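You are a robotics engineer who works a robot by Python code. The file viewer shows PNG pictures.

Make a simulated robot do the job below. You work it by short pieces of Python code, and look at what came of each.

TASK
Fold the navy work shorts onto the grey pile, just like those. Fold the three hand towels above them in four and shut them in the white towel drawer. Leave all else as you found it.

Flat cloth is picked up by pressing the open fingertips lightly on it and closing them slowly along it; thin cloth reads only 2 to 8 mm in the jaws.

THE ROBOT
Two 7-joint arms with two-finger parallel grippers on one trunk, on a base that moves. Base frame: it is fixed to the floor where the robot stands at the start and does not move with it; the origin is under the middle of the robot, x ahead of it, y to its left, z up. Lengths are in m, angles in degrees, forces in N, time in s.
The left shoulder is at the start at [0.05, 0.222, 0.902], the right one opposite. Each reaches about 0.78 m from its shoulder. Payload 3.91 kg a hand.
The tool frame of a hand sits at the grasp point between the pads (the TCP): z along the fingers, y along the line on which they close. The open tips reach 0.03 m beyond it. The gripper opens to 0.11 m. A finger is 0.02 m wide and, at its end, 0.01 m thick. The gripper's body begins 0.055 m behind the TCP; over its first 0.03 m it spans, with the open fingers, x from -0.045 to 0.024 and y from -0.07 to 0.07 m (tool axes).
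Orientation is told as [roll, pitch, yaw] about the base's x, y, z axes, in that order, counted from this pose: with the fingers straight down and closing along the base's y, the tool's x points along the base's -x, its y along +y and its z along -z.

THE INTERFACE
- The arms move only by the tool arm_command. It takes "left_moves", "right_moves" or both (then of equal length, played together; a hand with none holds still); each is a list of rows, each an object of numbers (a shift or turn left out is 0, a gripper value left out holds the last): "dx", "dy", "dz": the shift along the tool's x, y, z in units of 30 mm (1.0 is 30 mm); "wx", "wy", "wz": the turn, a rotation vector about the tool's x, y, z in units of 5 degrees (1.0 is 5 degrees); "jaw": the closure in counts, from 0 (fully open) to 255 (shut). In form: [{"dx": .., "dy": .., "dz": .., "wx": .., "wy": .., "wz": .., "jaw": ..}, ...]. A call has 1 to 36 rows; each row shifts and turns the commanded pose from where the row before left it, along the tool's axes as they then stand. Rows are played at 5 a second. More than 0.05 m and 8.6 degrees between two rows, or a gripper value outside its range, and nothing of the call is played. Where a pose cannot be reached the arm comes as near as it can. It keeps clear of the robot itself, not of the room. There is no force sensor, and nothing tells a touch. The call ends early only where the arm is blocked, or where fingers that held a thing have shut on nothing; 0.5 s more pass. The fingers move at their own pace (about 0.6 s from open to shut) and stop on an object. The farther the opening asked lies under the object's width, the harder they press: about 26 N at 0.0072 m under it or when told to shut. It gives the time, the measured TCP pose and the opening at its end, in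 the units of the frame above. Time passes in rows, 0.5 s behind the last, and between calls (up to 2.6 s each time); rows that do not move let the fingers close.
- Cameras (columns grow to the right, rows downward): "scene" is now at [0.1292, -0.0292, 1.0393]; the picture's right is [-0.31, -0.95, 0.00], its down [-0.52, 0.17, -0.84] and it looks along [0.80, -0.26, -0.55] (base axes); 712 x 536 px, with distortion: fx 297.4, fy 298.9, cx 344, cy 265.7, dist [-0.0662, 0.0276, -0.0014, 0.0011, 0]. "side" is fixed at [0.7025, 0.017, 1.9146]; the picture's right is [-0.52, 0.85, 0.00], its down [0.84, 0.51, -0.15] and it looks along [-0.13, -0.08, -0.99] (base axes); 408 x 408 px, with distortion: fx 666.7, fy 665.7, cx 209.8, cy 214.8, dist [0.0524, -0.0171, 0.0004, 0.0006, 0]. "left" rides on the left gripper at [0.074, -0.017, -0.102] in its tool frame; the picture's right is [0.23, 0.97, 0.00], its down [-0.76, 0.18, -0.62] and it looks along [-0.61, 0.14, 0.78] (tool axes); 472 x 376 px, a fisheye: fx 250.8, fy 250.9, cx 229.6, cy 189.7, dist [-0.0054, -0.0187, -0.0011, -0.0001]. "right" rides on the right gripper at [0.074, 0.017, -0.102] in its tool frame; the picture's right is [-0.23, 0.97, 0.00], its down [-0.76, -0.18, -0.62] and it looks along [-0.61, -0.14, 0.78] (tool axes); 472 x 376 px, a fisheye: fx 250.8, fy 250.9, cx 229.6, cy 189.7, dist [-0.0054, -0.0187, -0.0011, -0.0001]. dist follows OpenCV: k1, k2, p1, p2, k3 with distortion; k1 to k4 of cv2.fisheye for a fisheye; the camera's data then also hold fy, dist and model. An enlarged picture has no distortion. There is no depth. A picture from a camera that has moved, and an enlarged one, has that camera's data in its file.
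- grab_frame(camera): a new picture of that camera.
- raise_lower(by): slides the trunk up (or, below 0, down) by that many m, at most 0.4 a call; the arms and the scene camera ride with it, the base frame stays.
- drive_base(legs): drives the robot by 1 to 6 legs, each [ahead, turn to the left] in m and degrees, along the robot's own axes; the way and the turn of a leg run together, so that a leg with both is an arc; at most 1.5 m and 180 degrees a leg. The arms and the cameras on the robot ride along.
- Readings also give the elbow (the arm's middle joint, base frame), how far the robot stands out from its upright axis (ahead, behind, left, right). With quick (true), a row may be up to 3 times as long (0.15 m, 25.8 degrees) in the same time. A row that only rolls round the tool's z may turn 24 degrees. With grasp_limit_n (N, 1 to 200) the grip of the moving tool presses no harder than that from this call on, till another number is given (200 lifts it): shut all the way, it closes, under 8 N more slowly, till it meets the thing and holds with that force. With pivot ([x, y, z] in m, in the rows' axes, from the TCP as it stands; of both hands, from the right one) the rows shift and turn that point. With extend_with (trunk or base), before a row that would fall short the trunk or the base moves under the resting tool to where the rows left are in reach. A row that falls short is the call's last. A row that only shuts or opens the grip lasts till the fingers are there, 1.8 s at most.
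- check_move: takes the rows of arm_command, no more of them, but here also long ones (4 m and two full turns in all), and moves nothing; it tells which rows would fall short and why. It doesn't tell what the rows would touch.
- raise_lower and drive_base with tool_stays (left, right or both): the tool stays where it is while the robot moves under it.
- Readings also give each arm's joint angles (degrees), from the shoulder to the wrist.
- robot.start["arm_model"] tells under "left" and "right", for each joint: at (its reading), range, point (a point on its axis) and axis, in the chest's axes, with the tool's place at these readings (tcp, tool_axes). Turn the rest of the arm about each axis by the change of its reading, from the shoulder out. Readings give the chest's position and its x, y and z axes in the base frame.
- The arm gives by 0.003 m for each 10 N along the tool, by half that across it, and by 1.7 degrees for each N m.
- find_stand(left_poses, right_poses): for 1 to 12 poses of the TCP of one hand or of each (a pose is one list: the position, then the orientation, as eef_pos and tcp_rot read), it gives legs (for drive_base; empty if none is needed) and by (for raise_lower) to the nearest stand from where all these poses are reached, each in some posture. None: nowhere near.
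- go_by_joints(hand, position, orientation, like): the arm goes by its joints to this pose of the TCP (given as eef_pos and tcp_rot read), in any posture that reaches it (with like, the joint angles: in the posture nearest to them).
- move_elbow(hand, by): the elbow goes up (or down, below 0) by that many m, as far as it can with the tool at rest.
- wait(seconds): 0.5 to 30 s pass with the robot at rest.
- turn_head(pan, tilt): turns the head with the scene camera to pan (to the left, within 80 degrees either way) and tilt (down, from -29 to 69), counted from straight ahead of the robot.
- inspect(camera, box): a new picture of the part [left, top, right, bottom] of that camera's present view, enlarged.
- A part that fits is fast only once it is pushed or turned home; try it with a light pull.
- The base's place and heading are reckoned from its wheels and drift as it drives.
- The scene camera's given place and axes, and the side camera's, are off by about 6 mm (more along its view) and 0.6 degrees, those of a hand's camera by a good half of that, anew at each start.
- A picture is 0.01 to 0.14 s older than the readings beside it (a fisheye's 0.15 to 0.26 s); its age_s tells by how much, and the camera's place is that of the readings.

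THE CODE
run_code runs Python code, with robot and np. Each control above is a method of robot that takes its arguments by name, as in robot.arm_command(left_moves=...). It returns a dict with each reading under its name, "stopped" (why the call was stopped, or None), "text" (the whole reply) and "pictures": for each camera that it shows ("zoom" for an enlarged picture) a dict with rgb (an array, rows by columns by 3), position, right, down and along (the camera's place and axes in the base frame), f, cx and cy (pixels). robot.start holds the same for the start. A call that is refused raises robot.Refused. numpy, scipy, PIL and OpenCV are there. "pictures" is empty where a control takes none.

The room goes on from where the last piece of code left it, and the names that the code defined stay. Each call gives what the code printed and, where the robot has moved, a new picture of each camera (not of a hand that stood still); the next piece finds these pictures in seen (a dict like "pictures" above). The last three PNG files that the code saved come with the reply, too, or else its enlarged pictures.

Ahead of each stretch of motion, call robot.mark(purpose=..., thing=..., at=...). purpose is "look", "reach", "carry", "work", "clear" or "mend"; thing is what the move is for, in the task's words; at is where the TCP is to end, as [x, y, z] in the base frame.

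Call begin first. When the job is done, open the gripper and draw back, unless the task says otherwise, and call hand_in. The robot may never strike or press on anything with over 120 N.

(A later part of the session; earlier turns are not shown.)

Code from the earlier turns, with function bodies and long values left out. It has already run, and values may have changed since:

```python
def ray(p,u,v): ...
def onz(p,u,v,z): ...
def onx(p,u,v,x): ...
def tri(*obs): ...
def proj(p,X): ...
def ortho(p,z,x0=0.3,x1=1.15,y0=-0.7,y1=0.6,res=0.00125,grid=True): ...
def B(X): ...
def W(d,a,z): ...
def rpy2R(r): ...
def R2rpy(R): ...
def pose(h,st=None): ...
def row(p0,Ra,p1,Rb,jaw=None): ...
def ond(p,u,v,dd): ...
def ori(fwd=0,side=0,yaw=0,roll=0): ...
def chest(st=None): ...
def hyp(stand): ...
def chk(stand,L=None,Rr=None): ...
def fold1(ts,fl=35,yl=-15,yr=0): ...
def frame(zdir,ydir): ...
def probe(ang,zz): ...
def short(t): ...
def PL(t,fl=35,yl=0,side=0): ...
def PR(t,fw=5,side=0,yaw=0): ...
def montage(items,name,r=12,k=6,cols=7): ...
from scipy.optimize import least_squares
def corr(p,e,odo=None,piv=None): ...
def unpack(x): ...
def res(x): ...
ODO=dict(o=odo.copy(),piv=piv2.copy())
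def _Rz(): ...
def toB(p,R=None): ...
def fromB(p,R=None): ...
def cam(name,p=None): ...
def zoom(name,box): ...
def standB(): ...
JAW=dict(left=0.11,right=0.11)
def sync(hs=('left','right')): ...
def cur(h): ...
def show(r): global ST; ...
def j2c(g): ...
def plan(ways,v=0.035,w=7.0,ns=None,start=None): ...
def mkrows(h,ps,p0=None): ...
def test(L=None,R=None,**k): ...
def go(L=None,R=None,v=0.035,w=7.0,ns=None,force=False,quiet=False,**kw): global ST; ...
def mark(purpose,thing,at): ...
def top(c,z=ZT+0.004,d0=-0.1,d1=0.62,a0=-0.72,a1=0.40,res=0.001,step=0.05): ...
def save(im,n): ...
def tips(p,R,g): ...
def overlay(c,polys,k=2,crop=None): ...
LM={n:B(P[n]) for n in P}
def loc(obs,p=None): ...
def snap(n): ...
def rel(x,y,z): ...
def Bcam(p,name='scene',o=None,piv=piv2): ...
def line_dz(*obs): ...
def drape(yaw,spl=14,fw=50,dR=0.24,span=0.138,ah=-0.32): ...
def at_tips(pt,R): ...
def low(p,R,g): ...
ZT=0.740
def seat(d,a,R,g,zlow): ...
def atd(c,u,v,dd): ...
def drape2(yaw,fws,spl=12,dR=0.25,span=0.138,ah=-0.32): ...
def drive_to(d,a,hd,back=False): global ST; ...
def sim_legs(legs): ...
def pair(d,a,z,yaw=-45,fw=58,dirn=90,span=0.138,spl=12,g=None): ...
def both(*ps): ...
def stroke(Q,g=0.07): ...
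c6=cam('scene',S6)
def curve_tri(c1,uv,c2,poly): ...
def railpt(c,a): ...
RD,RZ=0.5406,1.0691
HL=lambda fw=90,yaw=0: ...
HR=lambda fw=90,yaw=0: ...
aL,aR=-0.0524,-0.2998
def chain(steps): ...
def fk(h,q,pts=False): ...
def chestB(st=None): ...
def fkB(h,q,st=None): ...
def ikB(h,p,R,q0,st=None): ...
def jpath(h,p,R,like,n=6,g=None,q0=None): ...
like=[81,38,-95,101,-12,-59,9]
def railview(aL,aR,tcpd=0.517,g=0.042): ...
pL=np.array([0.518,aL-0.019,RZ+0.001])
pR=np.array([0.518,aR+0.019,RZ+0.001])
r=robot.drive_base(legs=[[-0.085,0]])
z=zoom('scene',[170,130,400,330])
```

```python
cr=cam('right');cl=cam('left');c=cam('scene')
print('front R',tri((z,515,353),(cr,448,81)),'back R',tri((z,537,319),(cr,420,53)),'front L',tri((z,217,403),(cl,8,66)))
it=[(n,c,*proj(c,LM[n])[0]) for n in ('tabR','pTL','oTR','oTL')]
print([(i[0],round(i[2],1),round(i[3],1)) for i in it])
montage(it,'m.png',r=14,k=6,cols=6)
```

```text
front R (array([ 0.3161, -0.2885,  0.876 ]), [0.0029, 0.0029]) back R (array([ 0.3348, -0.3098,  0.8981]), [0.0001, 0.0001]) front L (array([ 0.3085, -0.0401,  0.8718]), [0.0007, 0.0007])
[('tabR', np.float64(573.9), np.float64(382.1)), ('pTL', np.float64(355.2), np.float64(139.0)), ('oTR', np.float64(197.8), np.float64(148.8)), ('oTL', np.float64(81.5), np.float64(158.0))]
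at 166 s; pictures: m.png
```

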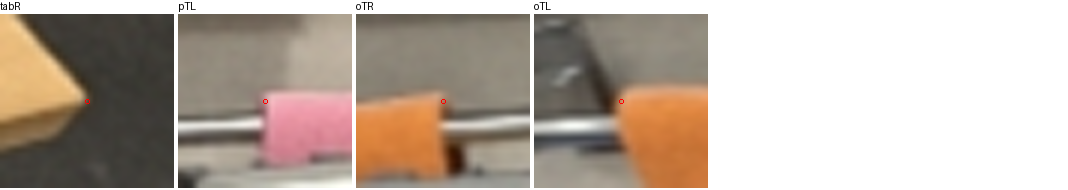

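```python
def laydown(a0,span=0.216):
    pts=[(0.268,1.0,70),(0.24,0.945,64),(0.165,0.922,58),(0.075,0.872,52),(0.0,0.815,48),(-0.038,0.770,45)]
    return [([d,a0+span/2,zz],HL(fw,-4)) for d,zz,fw in pts],[([d,a0-span/2,zz],HR(fw,4)) for d,zz,fw in pts]
ways=laydown(-0.155)
mark('carry','green hand towel',ways[1][-1][0])
r=go(*ways,v=0.024)
save(top(snap('side'),z=ZT+0.006,a0=-0.35,a1=0.05,d0=-0.1,d1=0.3,res=0.0007),'b.png')
```

```text
t 171.7 stopped None stand [-0.329 -0.159  0.063  1.15 ]
  left tcp [-0.0383 -0.0468  0.7698] err mm [-0.3  0.2 -0.2] rot err 0.1 gap 0.0056 elbow [-0.1   0.23  0.98] q [49, 38, -116, 130, -13, -90, 18]
  right tcp [-0.0379 -0.2625  0.7691] err mm [ 0.1  0.5 -0.9] rot err 0.2 gap 0.0068 elbow [-0.08 -0.53  0.99] q [53, 34, -121, 129, -11, -93, 22]
at 172 s; pictures: scene, right, left, side, b.png
```

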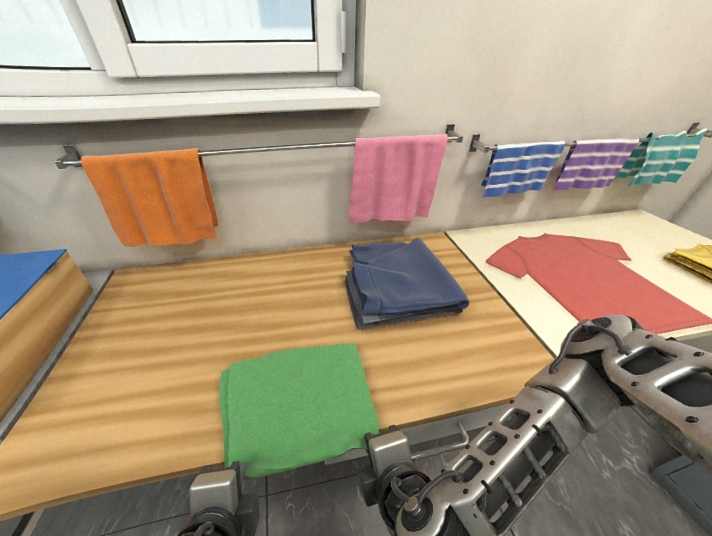

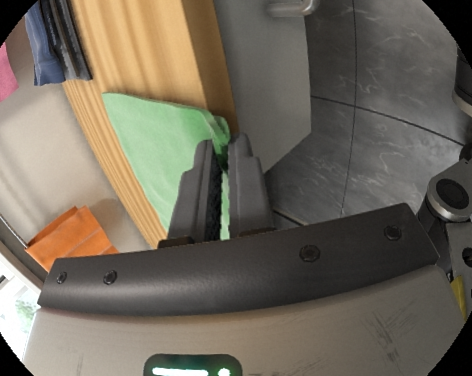

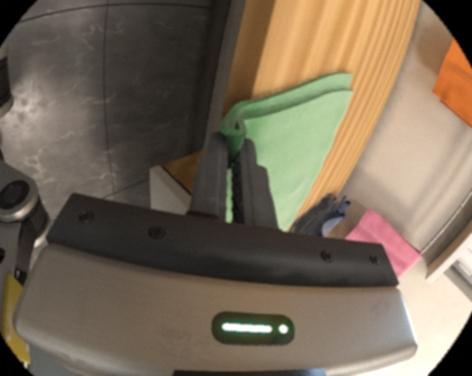

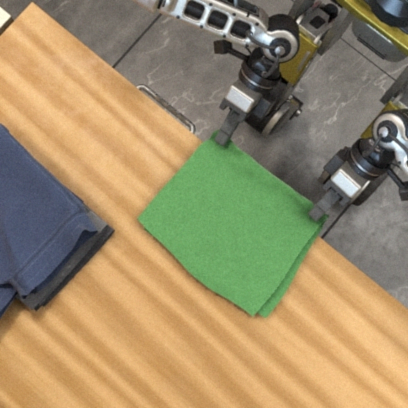

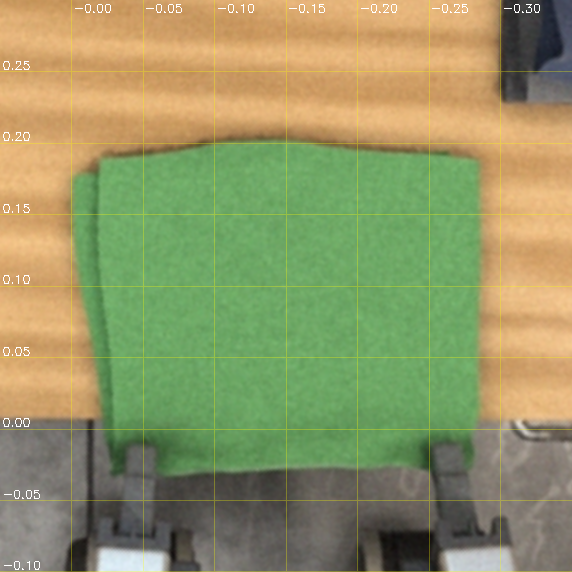

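```python
def FAR(sd_,h='right',fw=28): return ori(fw,sd_,0,roll=180)
def NEAR(sd_,fw=25): return ori(fw,sd_,0)
def foldplan(e_far,e_near,t_far,t_near,sg,dfar=0.16,dnear=0.022,g=0.046,lean=8):
    """sg=-1: the left edge goes to the right. e_*: outermost edge at the pinch, t_*: where the pinch is set down"""
    out={}
    for nm,F,e,t,d in (('far',FAR,e_far,t_far,dfar),('near',NEAR,e_near,t_near,dnear)):
        Q=F(sg*lean);c0_=e-sg*0.004+sg*g/2;c1=c0_+sg*(g/2-0.008)
        hover=(seat(d,c0_,Q,g,ZT+0.03),Q,g);touch=(seat(d,c0_,Q,g,ZT-0.002),Q,g)
        close=[(seat(d,c0_+(c1-c0_)*0.85,Q,0.014,ZT-0.0015),Q,0.014),(seat(d,c1,Q,0,ZT+0.001),Q,0.0),(None,)]
        m=(c1+t)/2;Rr=abs(t-c1)/2
        arc=[(at_tips([d,m-sg*Rr*np.cos(ph),ZT+0.012+0.78*Rr*np.sin(ph)+0.012*ph/np.pi],F(sg*s_)),F(sg*s_)) for ph,s_ in ((np.radians(40),6),(np.radians(90),-4),(np.radians(140),-14),(np.pi,-20))]
        out[nm]=dict(hover=hover,touch=touch,close=close,arc=arc)
    return out
FP=foldplan(-0.001,-0.022,-0.252,-0.246,-1)
pl_,Rl=cur('left');pr_,Rr_=cur('right')
relL=[(None,None,0.022),(pl_-Rl[:,2]*0.03+[0,0,0.004],None,0.03)];relR=[(None,None,0.022),(pr_-Rr_[:,2]*0.03+[0,0,0.004],None,0.03)]
toL=[([-0.05,-0.02,0.84],ori(36,0,0,roll=55),0.04),(FP['near']['hover'][0]+[-0.015,0.01,0.02],NEAR(-8),0.046),FP['near']['hover']]
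toR=[([0.03,-0.23,0.86],ori(38,0,0,roll=-125),0.04),(FP['far']['hover'][0]+[0,-0.04,0.035],ori(29,-4,0,roll=-172),0.046),FP['far']['hover']]
s=standB()
steps=[(s,(cur('left')[0],Rl),(cur('right')[0],Rr_))]+[(s,l,r_) for l,r_ in zip(toL+[FP['near']['touch']]+FP['near']['close'][:2]+FP['near']['arc'],toR+[FP['far']['touch']]+FP['far']['close'][:2]+FP['far']['arc'])]
print(len(steps),chain(steps))
```

```text
11 left : row 2 (row 2: joint 4 at its end ; short by 0.008 m and 3.0 degrees
at 172 s; pictures: scene, side
```

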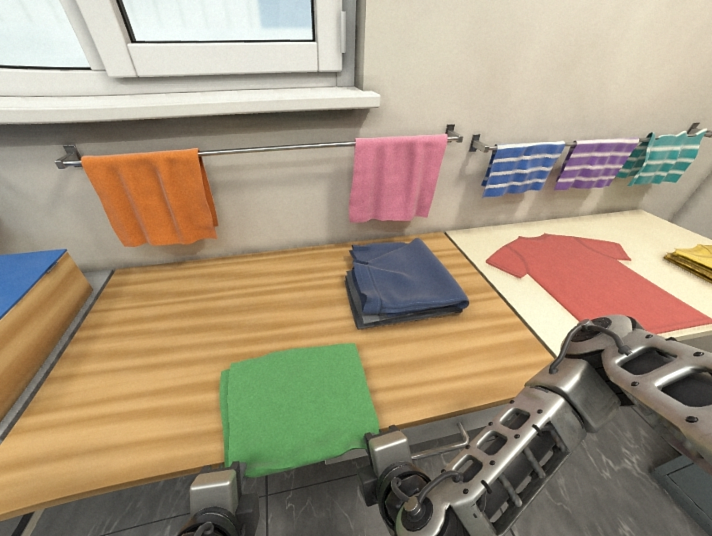

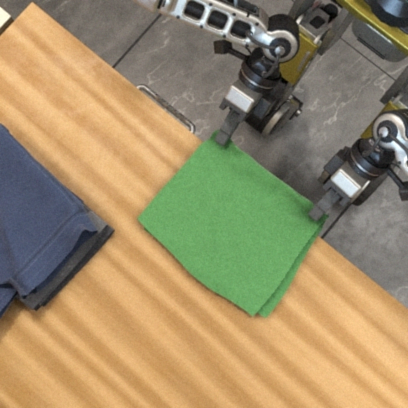

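```python
relL=[(None,None,0.022),(pl_+[-0.026,0,0.012],HL(36,-4),0.028)];relR=[(None,None,0.022),(pr_+[-0.026,0,0.012],HR(36,4),0.028)]
toL=[([-0.045,-0.025,0.83],ori(26,0,0,roll=62),0.04),(FP['near']['hover'][0]+[-0.015,0.01,0.02],ori(25,-6,0,roll=8),0.046),FP['near']['hover']]
toR=[([-0.01,-0.25,0.85],ori(32,0,0,roll=-115),0.04),(FP['far']['hover'][0]+[0,-0.04,0.035],ori(29,-4,0,roll=-172),0.046),FP['far']['hover']]
print(test(relL+toL,relR+toR,w=8.3))
mark('clear','green hand towel',relR[-1][0])
r=go(relL,relR,ns=[2,2],quiet=True)
mark('reach','green hand towel',FP['far']['touch'][0])
r=go(toL,toR,w=8.3)
def landview(L,R):
    ims=[]
    for h,(p1,R1,g) in (('left',L),('right',R)):
        p,Q=toB(*pose(h))
        ims.append(overlay(snap(h),[(t,(255,0,0)) for t in tips(p,Q,JAW[h])]+[(t,(0,0,255)) for t in tips(p1,R1,g)],k=3,crop=(100,20,370,200)))
    save(np.vstack(ims),'o.png')
landview(FP['near']['touch'],FP['far']['touch'])
save(top(snap('side'),z=ZT+0.006,a0=-0.35,a1=0.05,d0=-0.1,d1=0.3,res=0.0007),'b.png')
```

```text
(17, 'OK')
t 177.4 stopped None stand [-0.329 -0.159  0.057  1.15 ]
  left tcp [ 0.0094 -0.0372  0.8042] err mm [ 0.1  0.1 -0.7] rot err 0.3 gap 0.0463 elbow [-0.15  0.27  0.98] q [36, 46, -74, 130, 23, -80, 81]
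  right tcp [ 0.146  -0.0163  0.8036] err mm [ 0.1  0.  -0.9] rot err 0.4 gap 0.0461 elbow [-0.02 -0.25  1.08] q [75, -23, -112, 52, 59, -72, -95]
at 177 s; pictures: scene, right, left, side, o.png, b.png
```

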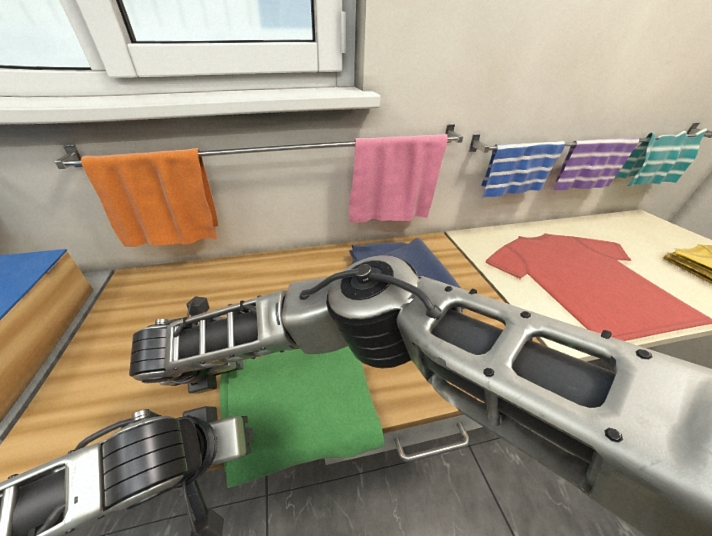

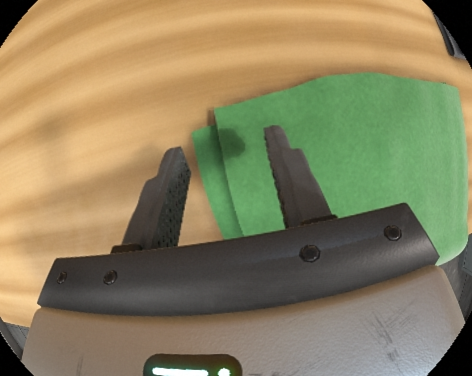

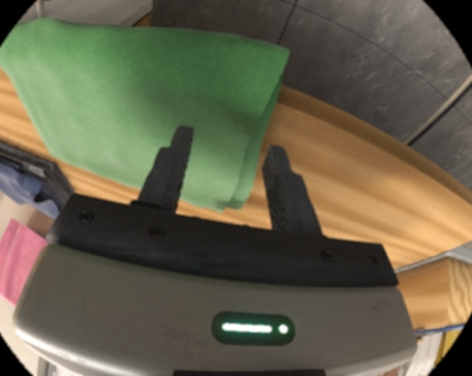

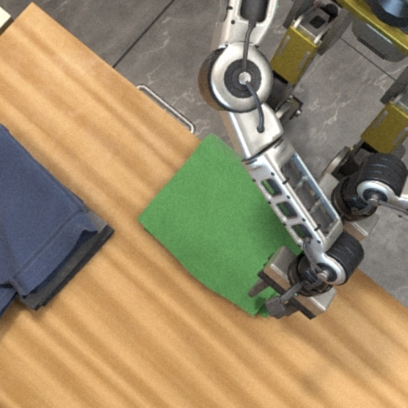

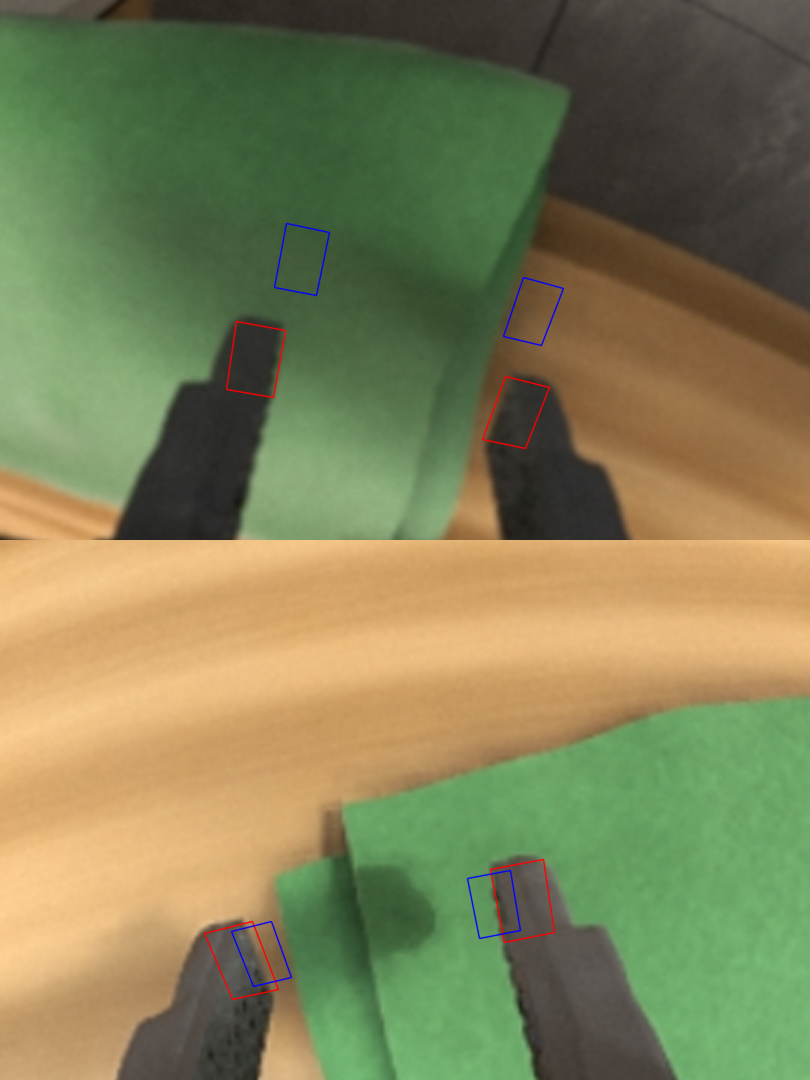

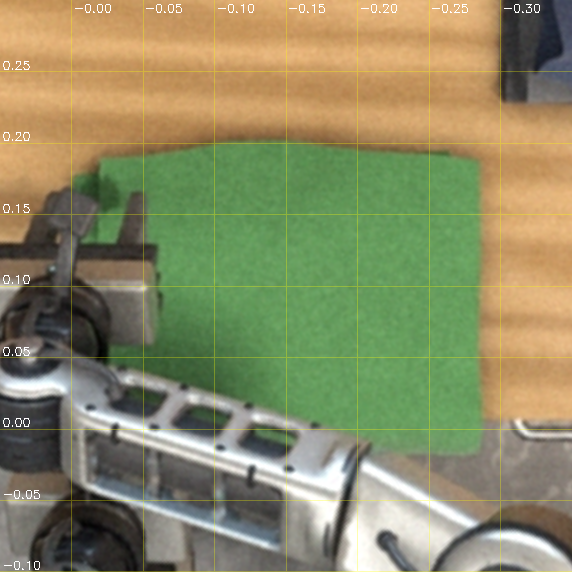

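```python
r=go([FP['near']['touch']],[FP['far']['touch']],ns=[4])
r=go(FP['near']['close'],FP['far']['close'],ns=[6,1,2])
save(np.hstack([zoom('left',[150,40,330,200])['rgb'],zoom('right',[140,60,310,200])['rgb']]),'o.png')
```

```text
t 178.7 stopped None stand [-0.329 -0.159  0.056  1.151]
  left tcp [ 0.0093 -0.0369  0.7761] err mm [-0.1  0.3  3.2] rot err 0.4 gap 0.0461 elbow [-0.15  0.26  0.97] q [33, 46, -76, 126, 19, -76, 81]
  right tcp [ 0.1461 -0.0163  0.7746] err mm [0.2 0.  2.1] rot err 0.2 gap 0.0457 elbow [-0.03 -0.25  1.05] q [68, -23, -109, 46, 51, -71, -97]
t 180.7 stopped None stand [-0.33  -0.159  0.063  1.151]
  left tcp [ 0.0092 -0.0511  0.7752] err mm [-0.1  1.1  2.5] rot err 0.6 gap 0.0119 elbow [-0.15  0.25  0.96] q [33, 42, -76, 125, 18, -78, 82]
  right tcp [ 0.1433 -0.0288  0.7761] err mm [-2.6  2.5  3.8] rot err 0.4 gap 0.0076 elbow [-0.02 -0.26  1.05] q [69, -20, -109, 52, 50, -72, -95]
at 181 s; pictures: scene, right, left, side, o.png
```

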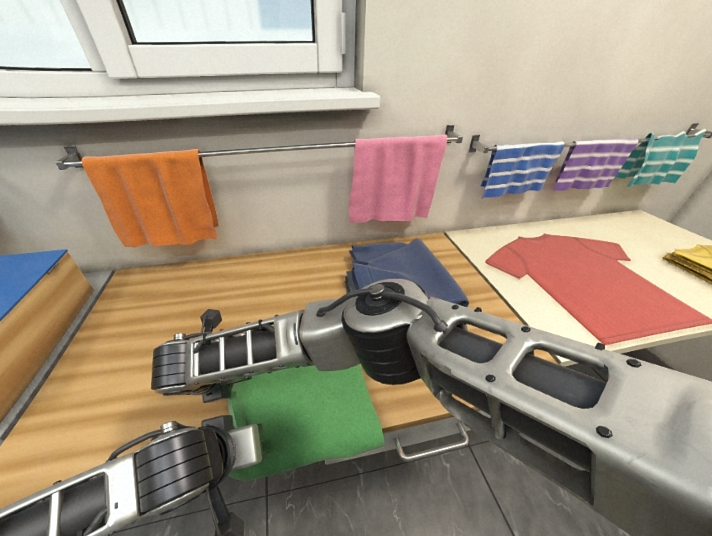

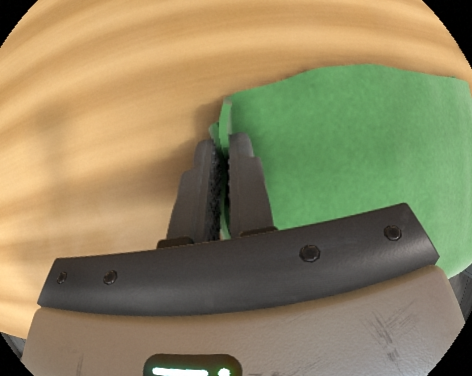

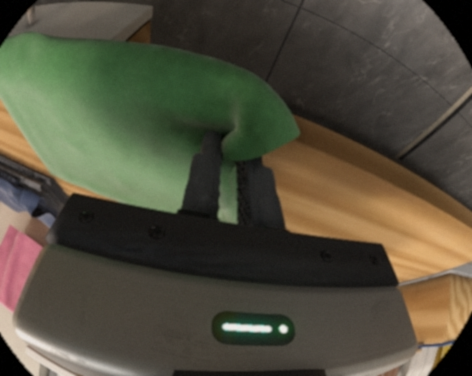

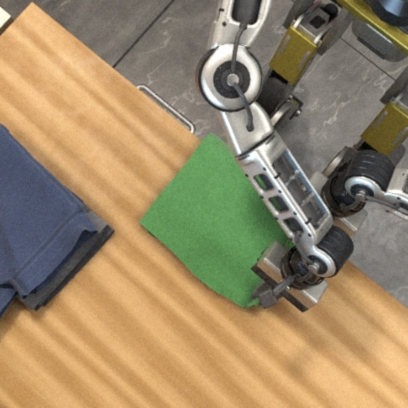

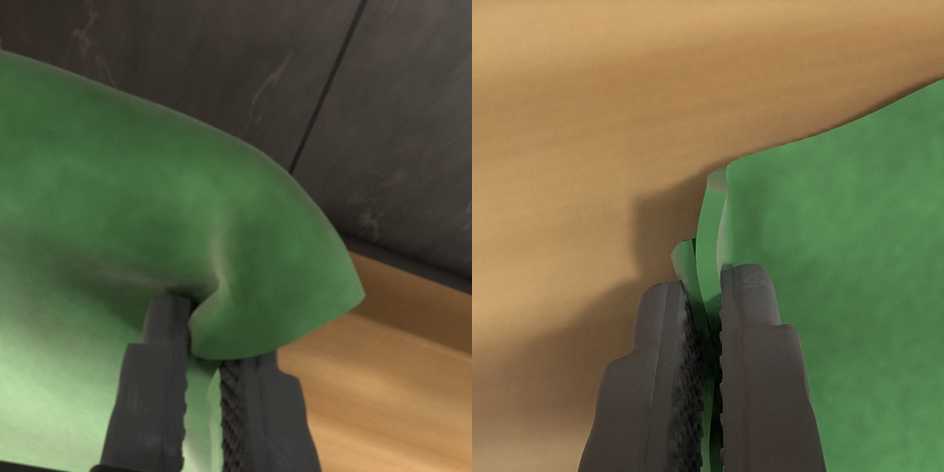

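```python
mark('work','green hand towel',FP['far']['arc'][-1][0])
r=go(FP['near']['arc'],FP['far']['arc'],v=0.022)
save(top(snap('side'),z=ZT+0.012,a0=-0.35,a1=0.05,d0=-0.1,d1=0.3,res=0.0007),'b.png')
save(np.hstack([zoom('left',[100,0,380,220])['rgb'],zoom('right',[100,20,380,220])['rgb']]),'o.png')
```

```text
t 185.3 stopped None stand [-0.329 -0.159  0.057  1.151]
  left tcp [ 0.0088 -0.2553  0.7897] err mm [-0.6  0.   0.2] rot err 0.1 gap 0.0112 elbow [-0.07 -0.03  0.96] q [48, -14, -91, 80, 22, -111, 84]
  right tcp [ 0.1466 -0.2606  0.7882] err mm [ 0.7  0.4 -0.7] rot err 0.2 gap 0.0068 elbow [-0.05 -0.56  1.06] q [70, 40, -104, 102, 39, -43, -89]
at 185 s; pictures: scene, right, left, side, b.png, o.png
```

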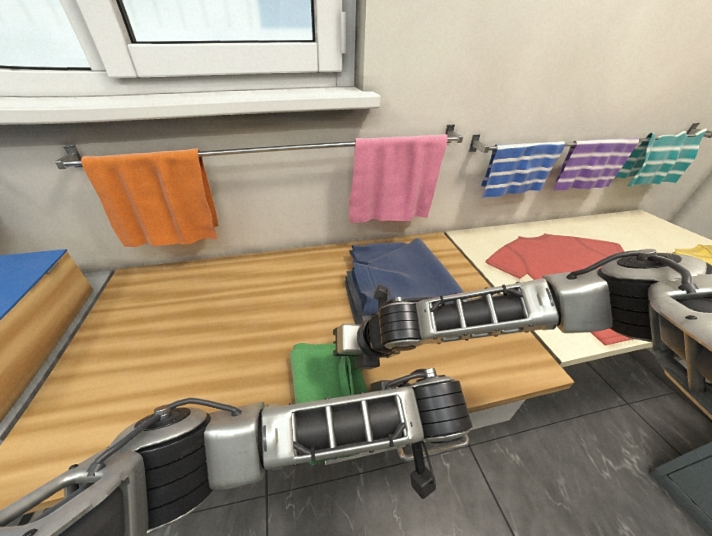

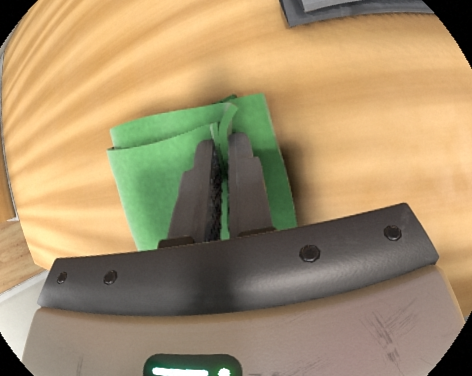

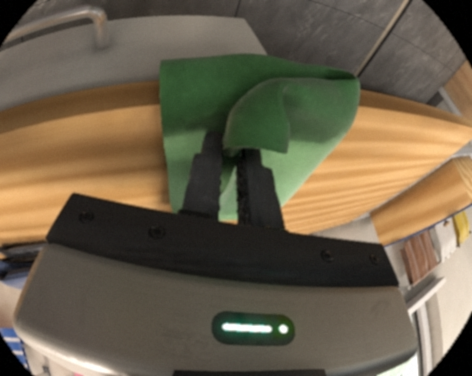

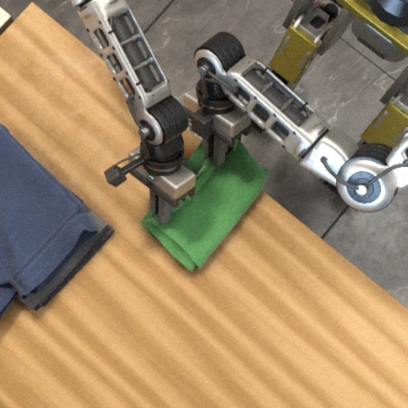

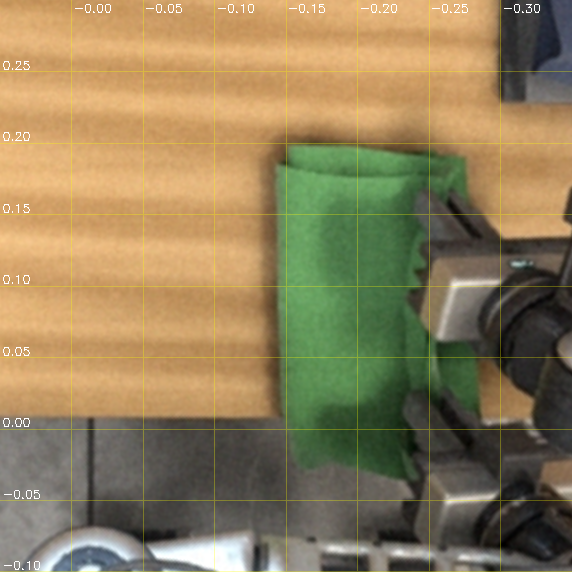

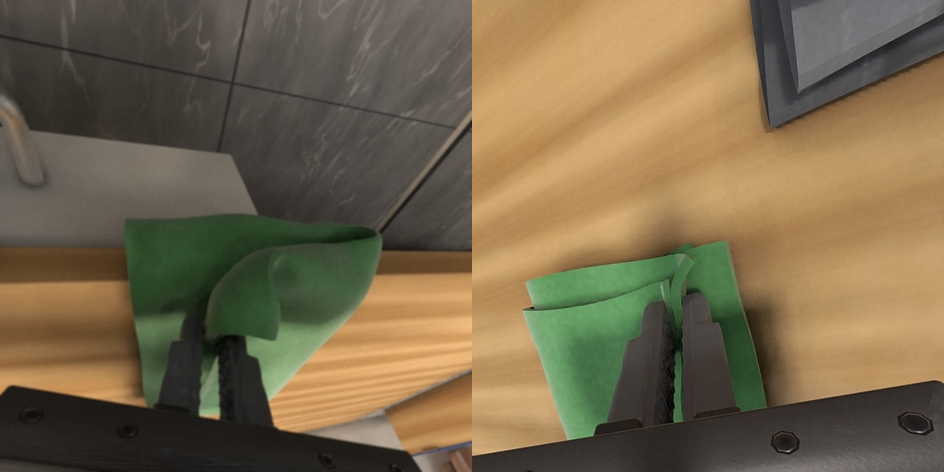

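```python
def release(sg,tf,tn,dfar=0.16,dnear=0.022,more=0.04):
    out={}
    for nm,F,t,d,dd in (('far',FAR,tf,dfar,0.0),('near',NEAR,tn,dnear,-0.02)):
        Q1=F(-sg*14);Q2=F(-sg*2)
        out[nm]=[(at_tips([d,t+sg*0.014,ZT+0.026],Q1),Q1,0.034),(at_tips([d+dd,t+sg*(0.014+more),ZT+0.027],Q2),Q2,0.034),(at_tips([d+dd,t+sg*(0.02+more),ZT+0.075],Q2),Q2,0.034)]
    return out
RE=release(-1,-0.252,-0.246)
print(test(RE['near'],RE['far'],ns=[3,4,3]))
mark('clear','green hand towel',RE['far'][-1][0])
r=go(RE['near'],RE['far'],ns=[3,4,3])
save(top(snap('side'),z=ZT+0.012,a0=-0.35,a1=0.05,d0=-0.1,d1=0.3,res=0.0007),'b.png')
```

```text
(10, 'OK')
t 187.9 stopped None stand [-0.329 -0.159  0.063  1.151]
  left tcp [-0.0115 -0.3064  0.8419] err mm [-0.9  0.6 -0.3] rot err 0.2 gap 0.034 elbow [-0.07 -0.03  0.96] q [47, -14, -85, 90, 21, -107, 90]
  right tcp [ 0.1466 -0.3131  0.8408] err mm [ 0.7 -0.1 -0.7] rot err 0.2 gap 0.0338 elbow [-0.05 -0.57  1.11] q [80, 43, -106, 110, 45, -63, -97]
at 188 s; pictures: scene, right, left, side, b.png
```

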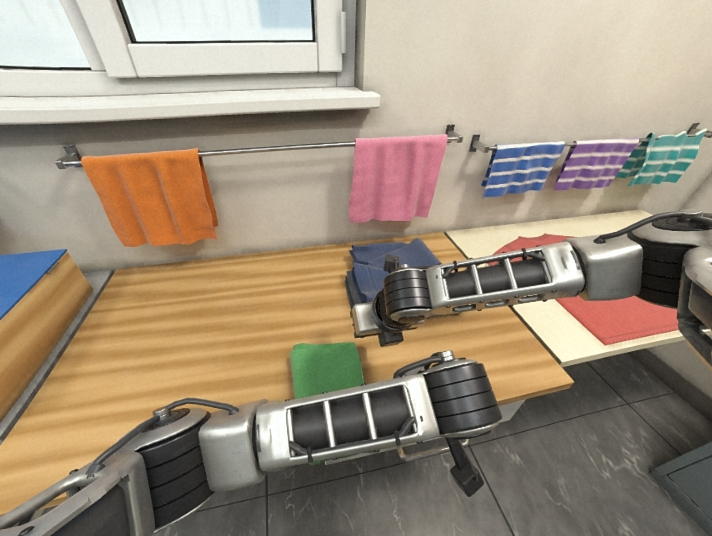

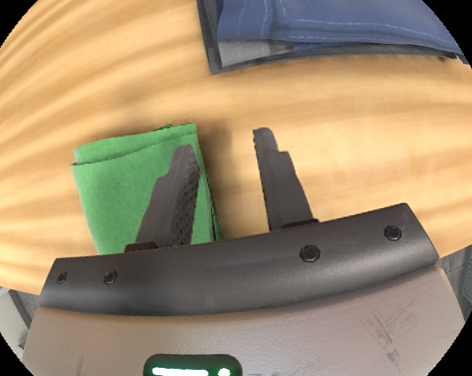

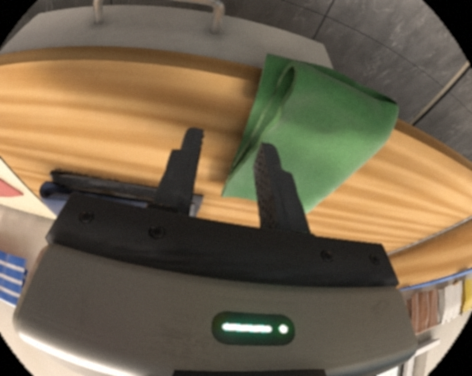

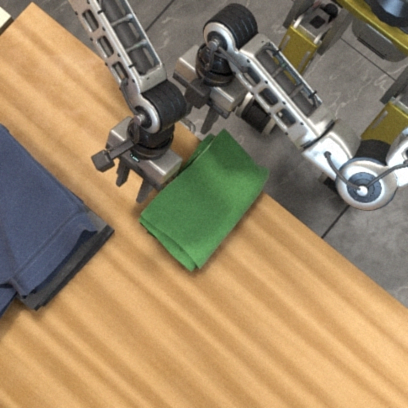

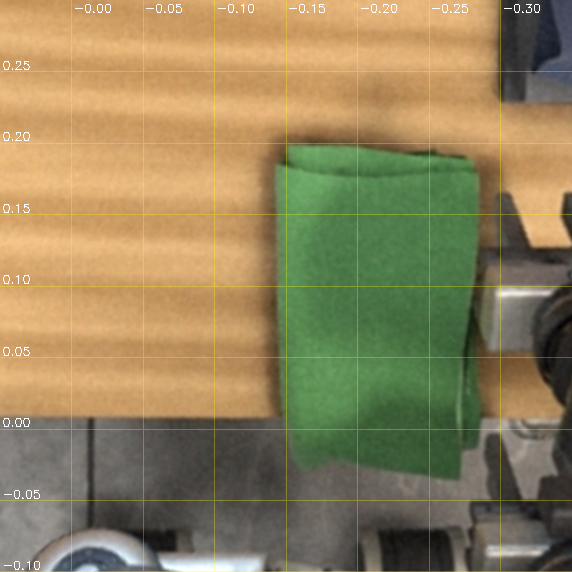

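```python
def to_rail_posture():
    s=standB();c,Rc=chestB()
    wl,ql,_=jpath('left',c+Rc@np.array([0.60,0.105,1.06-s[3]]),Rc@HL(88,-5),like,6,0.042)
    wr,qr,_=jpath('right',c+Rc@np.array([0.60,-0.105,1.06-s[3]]),Rc@HR(88,5),like,6,0.042)
    return wl,wr
wl,wr=to_rail_posture()
print([w[0].round(2) for w in wl],[w[0].round(2) for w in wr]);print(test(wl,wr,w=8.3,v=0.042))
legs=[[0,85],[0.232,0],[0.098,-85]];sim_legs(legs)
mark('reach','orange hand towel',[0.518,0.028,RZ])
r=go(wl,wr,w=8.3,v=0.042)
r=robot.drive_base(legs=legs);ST=r;sync();show(r)
c=snap('scene')
it=[(n,c,*proj(c,LM[n])[0]) for n in ('tabR','tabL','pTL','oTR','oTL')]
print([(i[0],round(i[2],1),round(i[3],1)) for i in it])
montage(it,'m.png',r=14,k=6,cols=6)
```

```text
[array([ 0.06, -0.27,  0.85]), array([ 0.13, -0.23,  0.87]), array([ 0.18, -0.19,  0.91]), array([ 0.22, -0.14,  0.95]), array([ 0.25, -0.1 ,  1.01]), array([ 0.27, -0.05,  1.06])] [array([ 0.18, -0.31,  0.87]), array([ 0.21, -0.3 ,  0.9 ]), array([ 0.23, -0.29,  0.94]), array([ 0.25, -0.28,  0.98]), array([ 0.26, -0.27,  1.02]), array([ 0.27, -0.26,  1.06])]
(18, 'OK')
[-0.329 -0.159] 85.1
[-0.309  0.072] 85.1
[-0.243  0.133] 0.1
t 192.0 stopped None stand [-0.329 -0.159  0.057  1.15 ]
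  left tcp [ 0.2703 -0.0528  1.0593] err mm [-0.9  0.4 -0.7] rot err 0.5 gap 0.0421 elbow [-0.02  0.21  1.18] q [99, 33, -117, 106, -6, -68, 24]
  right tcp [ 0.2719 -0.2626  1.0592] err mm [ 0.4  0.6 -0.8] rot err 0.3 gap 0.0421 elbow [-0.05 -0.54  1.04] q [64, 35, -74, 106, -15, -62, -7]
t 201.2 stopped None stand [-0.241  0.127  1.144  1.15 ]
  left tcp [0.3553 0.2443 1.0591] err mm [0. 0. 0.] rot err 0.0 gap 0.0421 elbow [0.06 0.5  1.18] q [98, 33, -117, 106, -7, -68, 24]
  right tcp [0.3617 0.0337 1.0592] err mm [0. 0. 0.] rot err 0.0 gap 0.0421 elbow [ 0.05 -0.25  1.04] q [64, 35, -74, 106, -15, -62, -8]
[('tabR', np.float64(754.6), np.float64(403.7)), ('tabL', np.float64(153.8), np.float64(539.5)), ('pTL', np.float64(484.4), np.float64(143.8)), ('oTR', np.float64(332.4), np.float64(150.6)), ('oTL', np.float64(217.9), np.float64(159.0))]
at 201 s; pictures: scene, right, left, side, m.png
```

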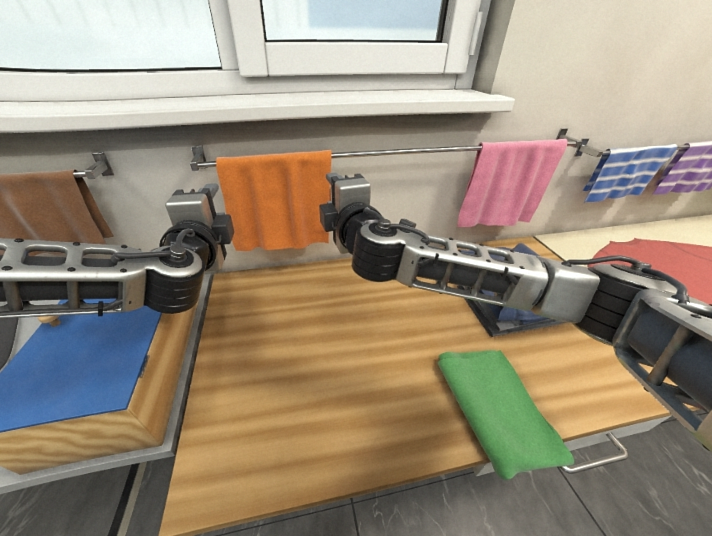

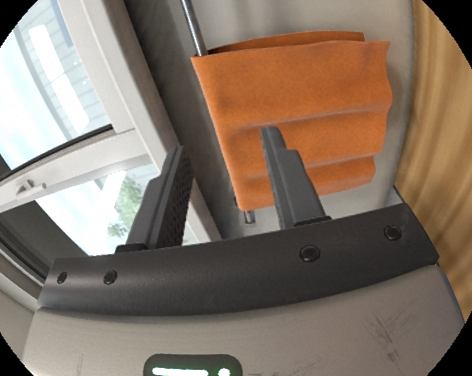

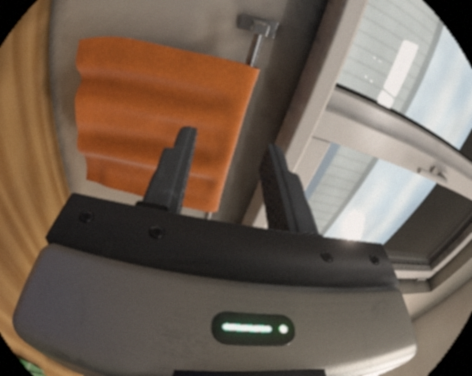

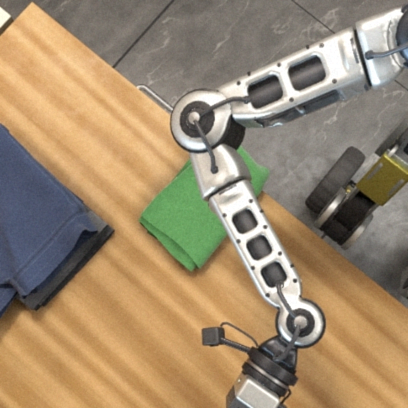

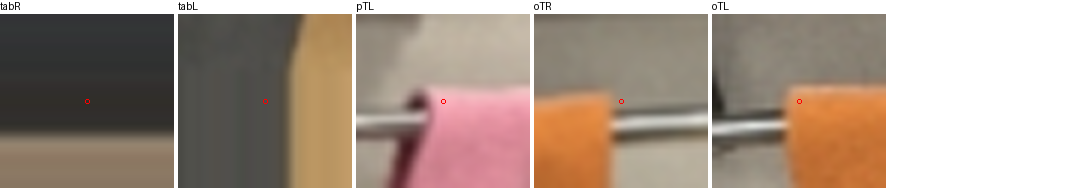

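```python
for n in ('pTL','oTR','oTL','gTR'): LM[n]=LM[n]+[0,0,0.003]
def front_edge(c,As,zb=0.712):
    im=c['rgb'].astype(float);w=(im[...,0]-im[...,2])/(im.sum(2)+30);out=[]
    for a in As:
        u,v=proj(c,[0.004,a,zb])[0];u=int(round(u));v=int(round(v))
        if not(3<u<708 and 14<v<522): continue
        col=w[v-12:v+13,u-1:u+2].mean(1);hi,lo=col[:6].mean(),col[-6:].mean()
        if hi<0.15 or lo>0.06 or im[v-10,u,0]<im[v-10,u,1]: continue
        th=(hi+lo)/2;i=np.argmax(col<th)
        if i>0: out.append((u,v-12+i-1+(col[i-1]-th)/(col[i-1]-col[i])))
    return out
e6=front_edge(c6,np.arange(-0.15,0.1,0.02));zz=[atd(c6,u,v,0.004)[2] for u,v in e6];ZB=float(np.median(zz));print(ZB,np.std(zz),len(zz))
def loc(obs,p=None,As=np.arange(-0.68,0.34,0.02)):
    p=p or seen['scene'];o0=ODO['o'].copy();ed=front_edge(cam('scene',p),As,ZB)
    def f(o):
        ODO['o']=o;c=cam('scene',p)
        return np.concatenate([(proj(c,LM[n])[0]-uv) for n,uv in obs.items()]+[np.array([onz(c,u,v,ZB)[0]-0.004 for u,v in ed])*250,(o-o0)/np.array([.02,.02,.03])])
    s=least_squares(f,o0,loss='soft_l1',x_scale=0.01);e=f(s.x);print('odo',s.x[:2],np.degrees(s.x[2]),'res',e[:-3].round(1),'stand',standB().round(3))
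base={i[0]:np.array(i[2:]) for i in it}
off=dict(pTL=(-2.6,-2),oTR=(-1.7,-1.2),oTL=(-1.8,-2.2))
S7=robot.grab_frame(camera='scene')['pictures']['scene']
loc({n:base[n]+off[n] for n in off},S7)
c7=cam('scene',S7);print(atd(c7,216,165,RD-0.005),atd(c7,331,156,RD-0.005))
print('hand cams',atd(cam('right'),201,57,RD-0.008),atd(cam('left'),252,66,RD-0.008))
```

```text
0.7148178251624806 0.0010114019232339091 4
odo [-0.0108  0.0088] -0.8166004098920702 res [-0.1 -0.2 -0.2 -0.9  0.2  0.1  0.   0.1  0.   0.   0.   0.1  0.   0.
  0.   0.1 -0.  -0.1 -0.1 -0.  -0.  -0.   0.   0.   0.   0.1 -0.   0.
  0.1  0.1  0.1  0.1  0.  -0.  -0.1] stand [-0.247  0.128  0.804  1.15 ]
[0.5356 0.2578 1.0675] [0.5356 0.01   1.0693]
hand cams [0.5326 0.0119 1.0703] [0.5326 0.2583 1.0702]
at 201 s; pictures: none, as the robot has not moved
```

```python
def rail_grasp(aL,aR,name):
    pL=np.array([0.518,aL-0.019,RZ+0.001]);pR=np.array([0.518,aR+0.019,RZ+0.001])
    mark('reach',name,pR)
    go([(pL+[-0.06,0,0],HL(90,-5),0.04),(pL,),(None,None,0.0),(None,)],[(pR+[-0.06,0,0],HR(90,5),0.04),(pR,),(None,None,0.0),(None,)],ns=[4,4,1,2],grasp_limit_n=4)
    assert 0.014<ST['left_finger_gap']<0.024 and 0.014<ST['right_finger_gap']<0.024
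    mark('carry',name,pR+[-0.033,0,0])
    go([(pL+[-0.033,0,0],)],[(pR+[-0.033,0,0],)],ns=[9],grasp_limit_n=4)
    save(np.hstack([zoom('left',[150,60,320,200])['rgb'],zoom('right',[140,60,310,200])['rgb']]),'o.png')
    return pL,pR
pL,pR=rail_grasp(0.258,0.011,'orange hand towel')
```

```text
t 205.9 stopped None stand [-0.247  0.128  0.793  1.15 ]
  left tcp [0.5176 0.239  1.07  ] err mm [-0.4 -0.  -0.1] rot err 0.4 gap 0.018 elbow [0.09 0.4  1.15] q [91, 13, -113, 53, -10, -35, 30]
  right tcp [0.5177 0.0298 1.0698] err mm [-0.3 -0.2 -0.3] rot err 0.4 gap 0.0182 elbow [ 0.09 -0.15  1.07] q [73, 15, -72, 55, -18, -33, -3]
t 208.3 stopped None stand [-0.247  0.129  0.787  1.15 ]
  left tcp [0.4851 0.2391 1.0697] err mm [ 0.1  0.1 -0.4] rot err 0.4 gap 0.0137 elbow [0.09 0.43 1.16] q [94, 19, -114, 67, -10, -43, 30]
  right tcp [0.4843 0.0298 1.0711] err mm [-0.7 -0.2  1. ] rot err 0.2 gap 0.014 elbow [ 0.08 -0.18  1.06] q [71, 21, -72, 69, -16, -40, -5]
at 210 s; pictures: scene, right, left, side, o.png
```

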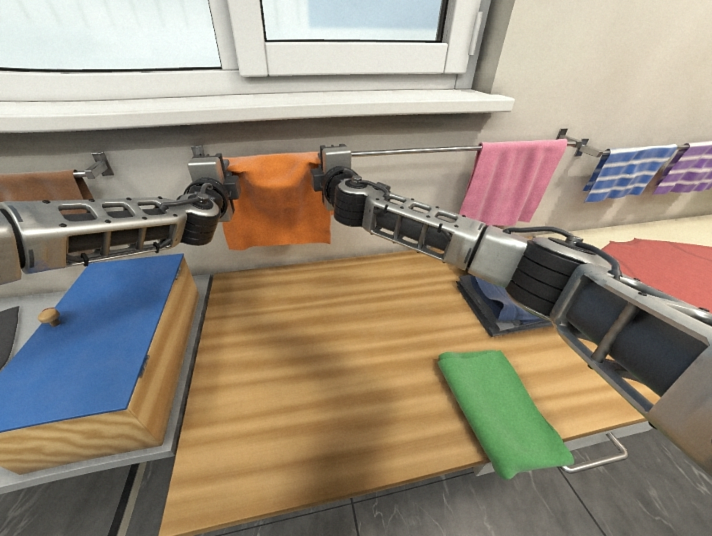

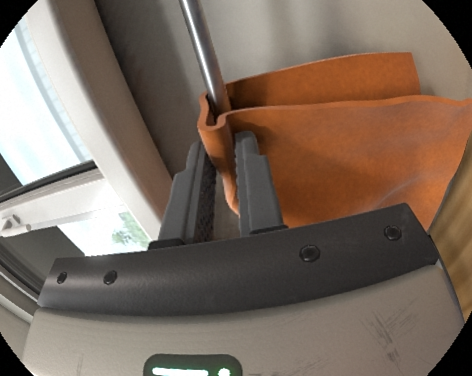

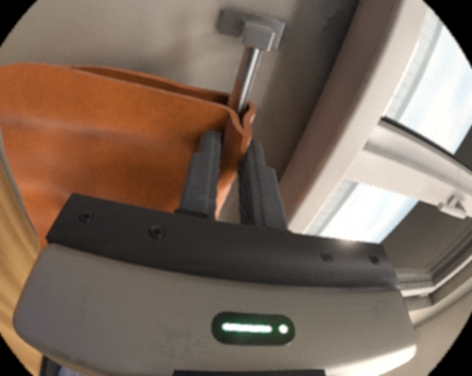

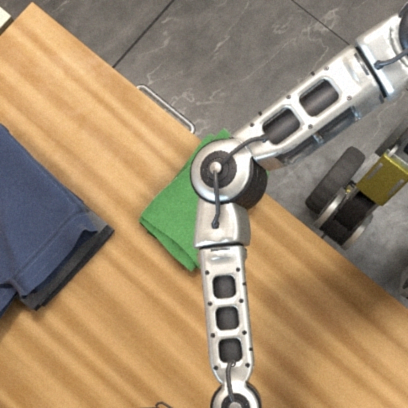

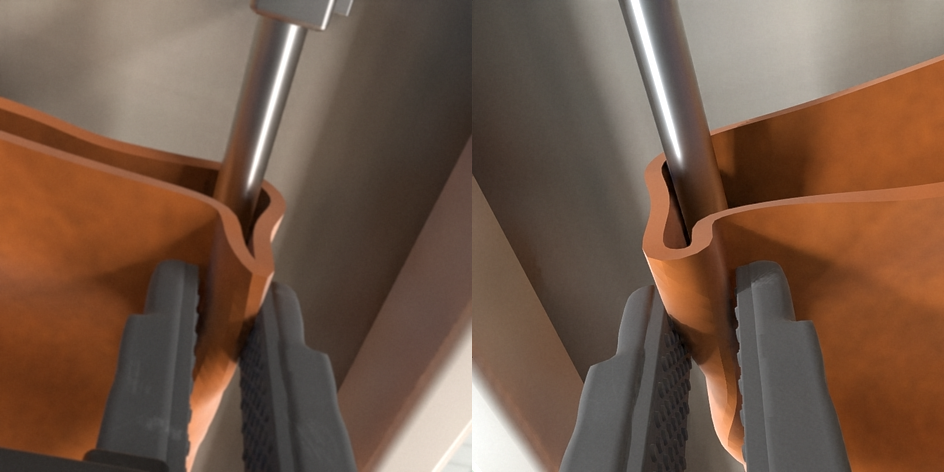

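```python
def pull_off(pL,pR,name,back=0.083):
    global ST
    mark('carry',name,[0.28,pR[1],1.085])
    go([(None,None,0.0),([0.365,pL[1]+0.002,1.085],HL(80,-5))],[(None,None,0.0),([0.365,pR[1]-0.002,1.085],HR(80,5))],ns=[2,6],grasp_limit_n=200,quiet=True)
    r=robot.drive_base(legs=[[-back,0]]);ST=r;sync();show(r)
    assert r['left_finger_gap']>0.003 and r['right_finger_gap']>0.003 and not r['stopped']
pull_off(pL,pR,'orange hand towel')
z=zoom('scene',[170,130,400,330]);save(z['rgb'],'s.png')
ways=laydown(0.132)
mark('carry','orange hand towel',ways[1][-1][0])
r=go(*ways,v=0.024)
save(np.hstack([top(snap('side'),z=ZT+0.006,a0=-0.07,a1=0.33,d0=-0.1,d1=0.3,res=0.0007),top(snap('scene'),z=ZT+0.006,a0=-0.07,a1=0.33,d0=-0.1,d1=0.3,res=0.0007)]),'b.png')
```

```text
t 213.7 stopped None stand [-0.33   0.127  0.856  1.15 ]
  left tcp [0.2817 0.2405 1.0851] err mm [0. 0. 0.] rot err 0.0 gap 0.0086 elbow [-0.03  0.5   1.22] q [106, 32, -117, 104, 10, -60, 18]
  right tcp [0.2814 0.0269 1.086 ] err mm [0. 0. 0.] rot err 0.0 gap 0.0088 elbow [-0.03 -0.25  1.08] q [72, 35, -73, 105, 3, -65, -15]
t 220.1 stopped None stand [-0.33   0.127  0.856  1.15 ]
  left tcp [-0.0378  0.2404  0.7695] err mm [ 0.2  0.4 -0.5] rot err 0.2 gap 0.009 elbow [-0.07  0.5   1.  ] q [58, 33, -126, 129, -9, -92, 26]
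  right tcp [-0.0385  0.0246  0.7698] err mm [-0.5  0.6 -0.2] rot err 0.2 gap 0.0081 elbow [-0.15 -0.27  0.94] q [32, 40, -99, 129, -19, -88, 5]
at 220 s; pictures: scene, right, left, side, s.png, b.png
```

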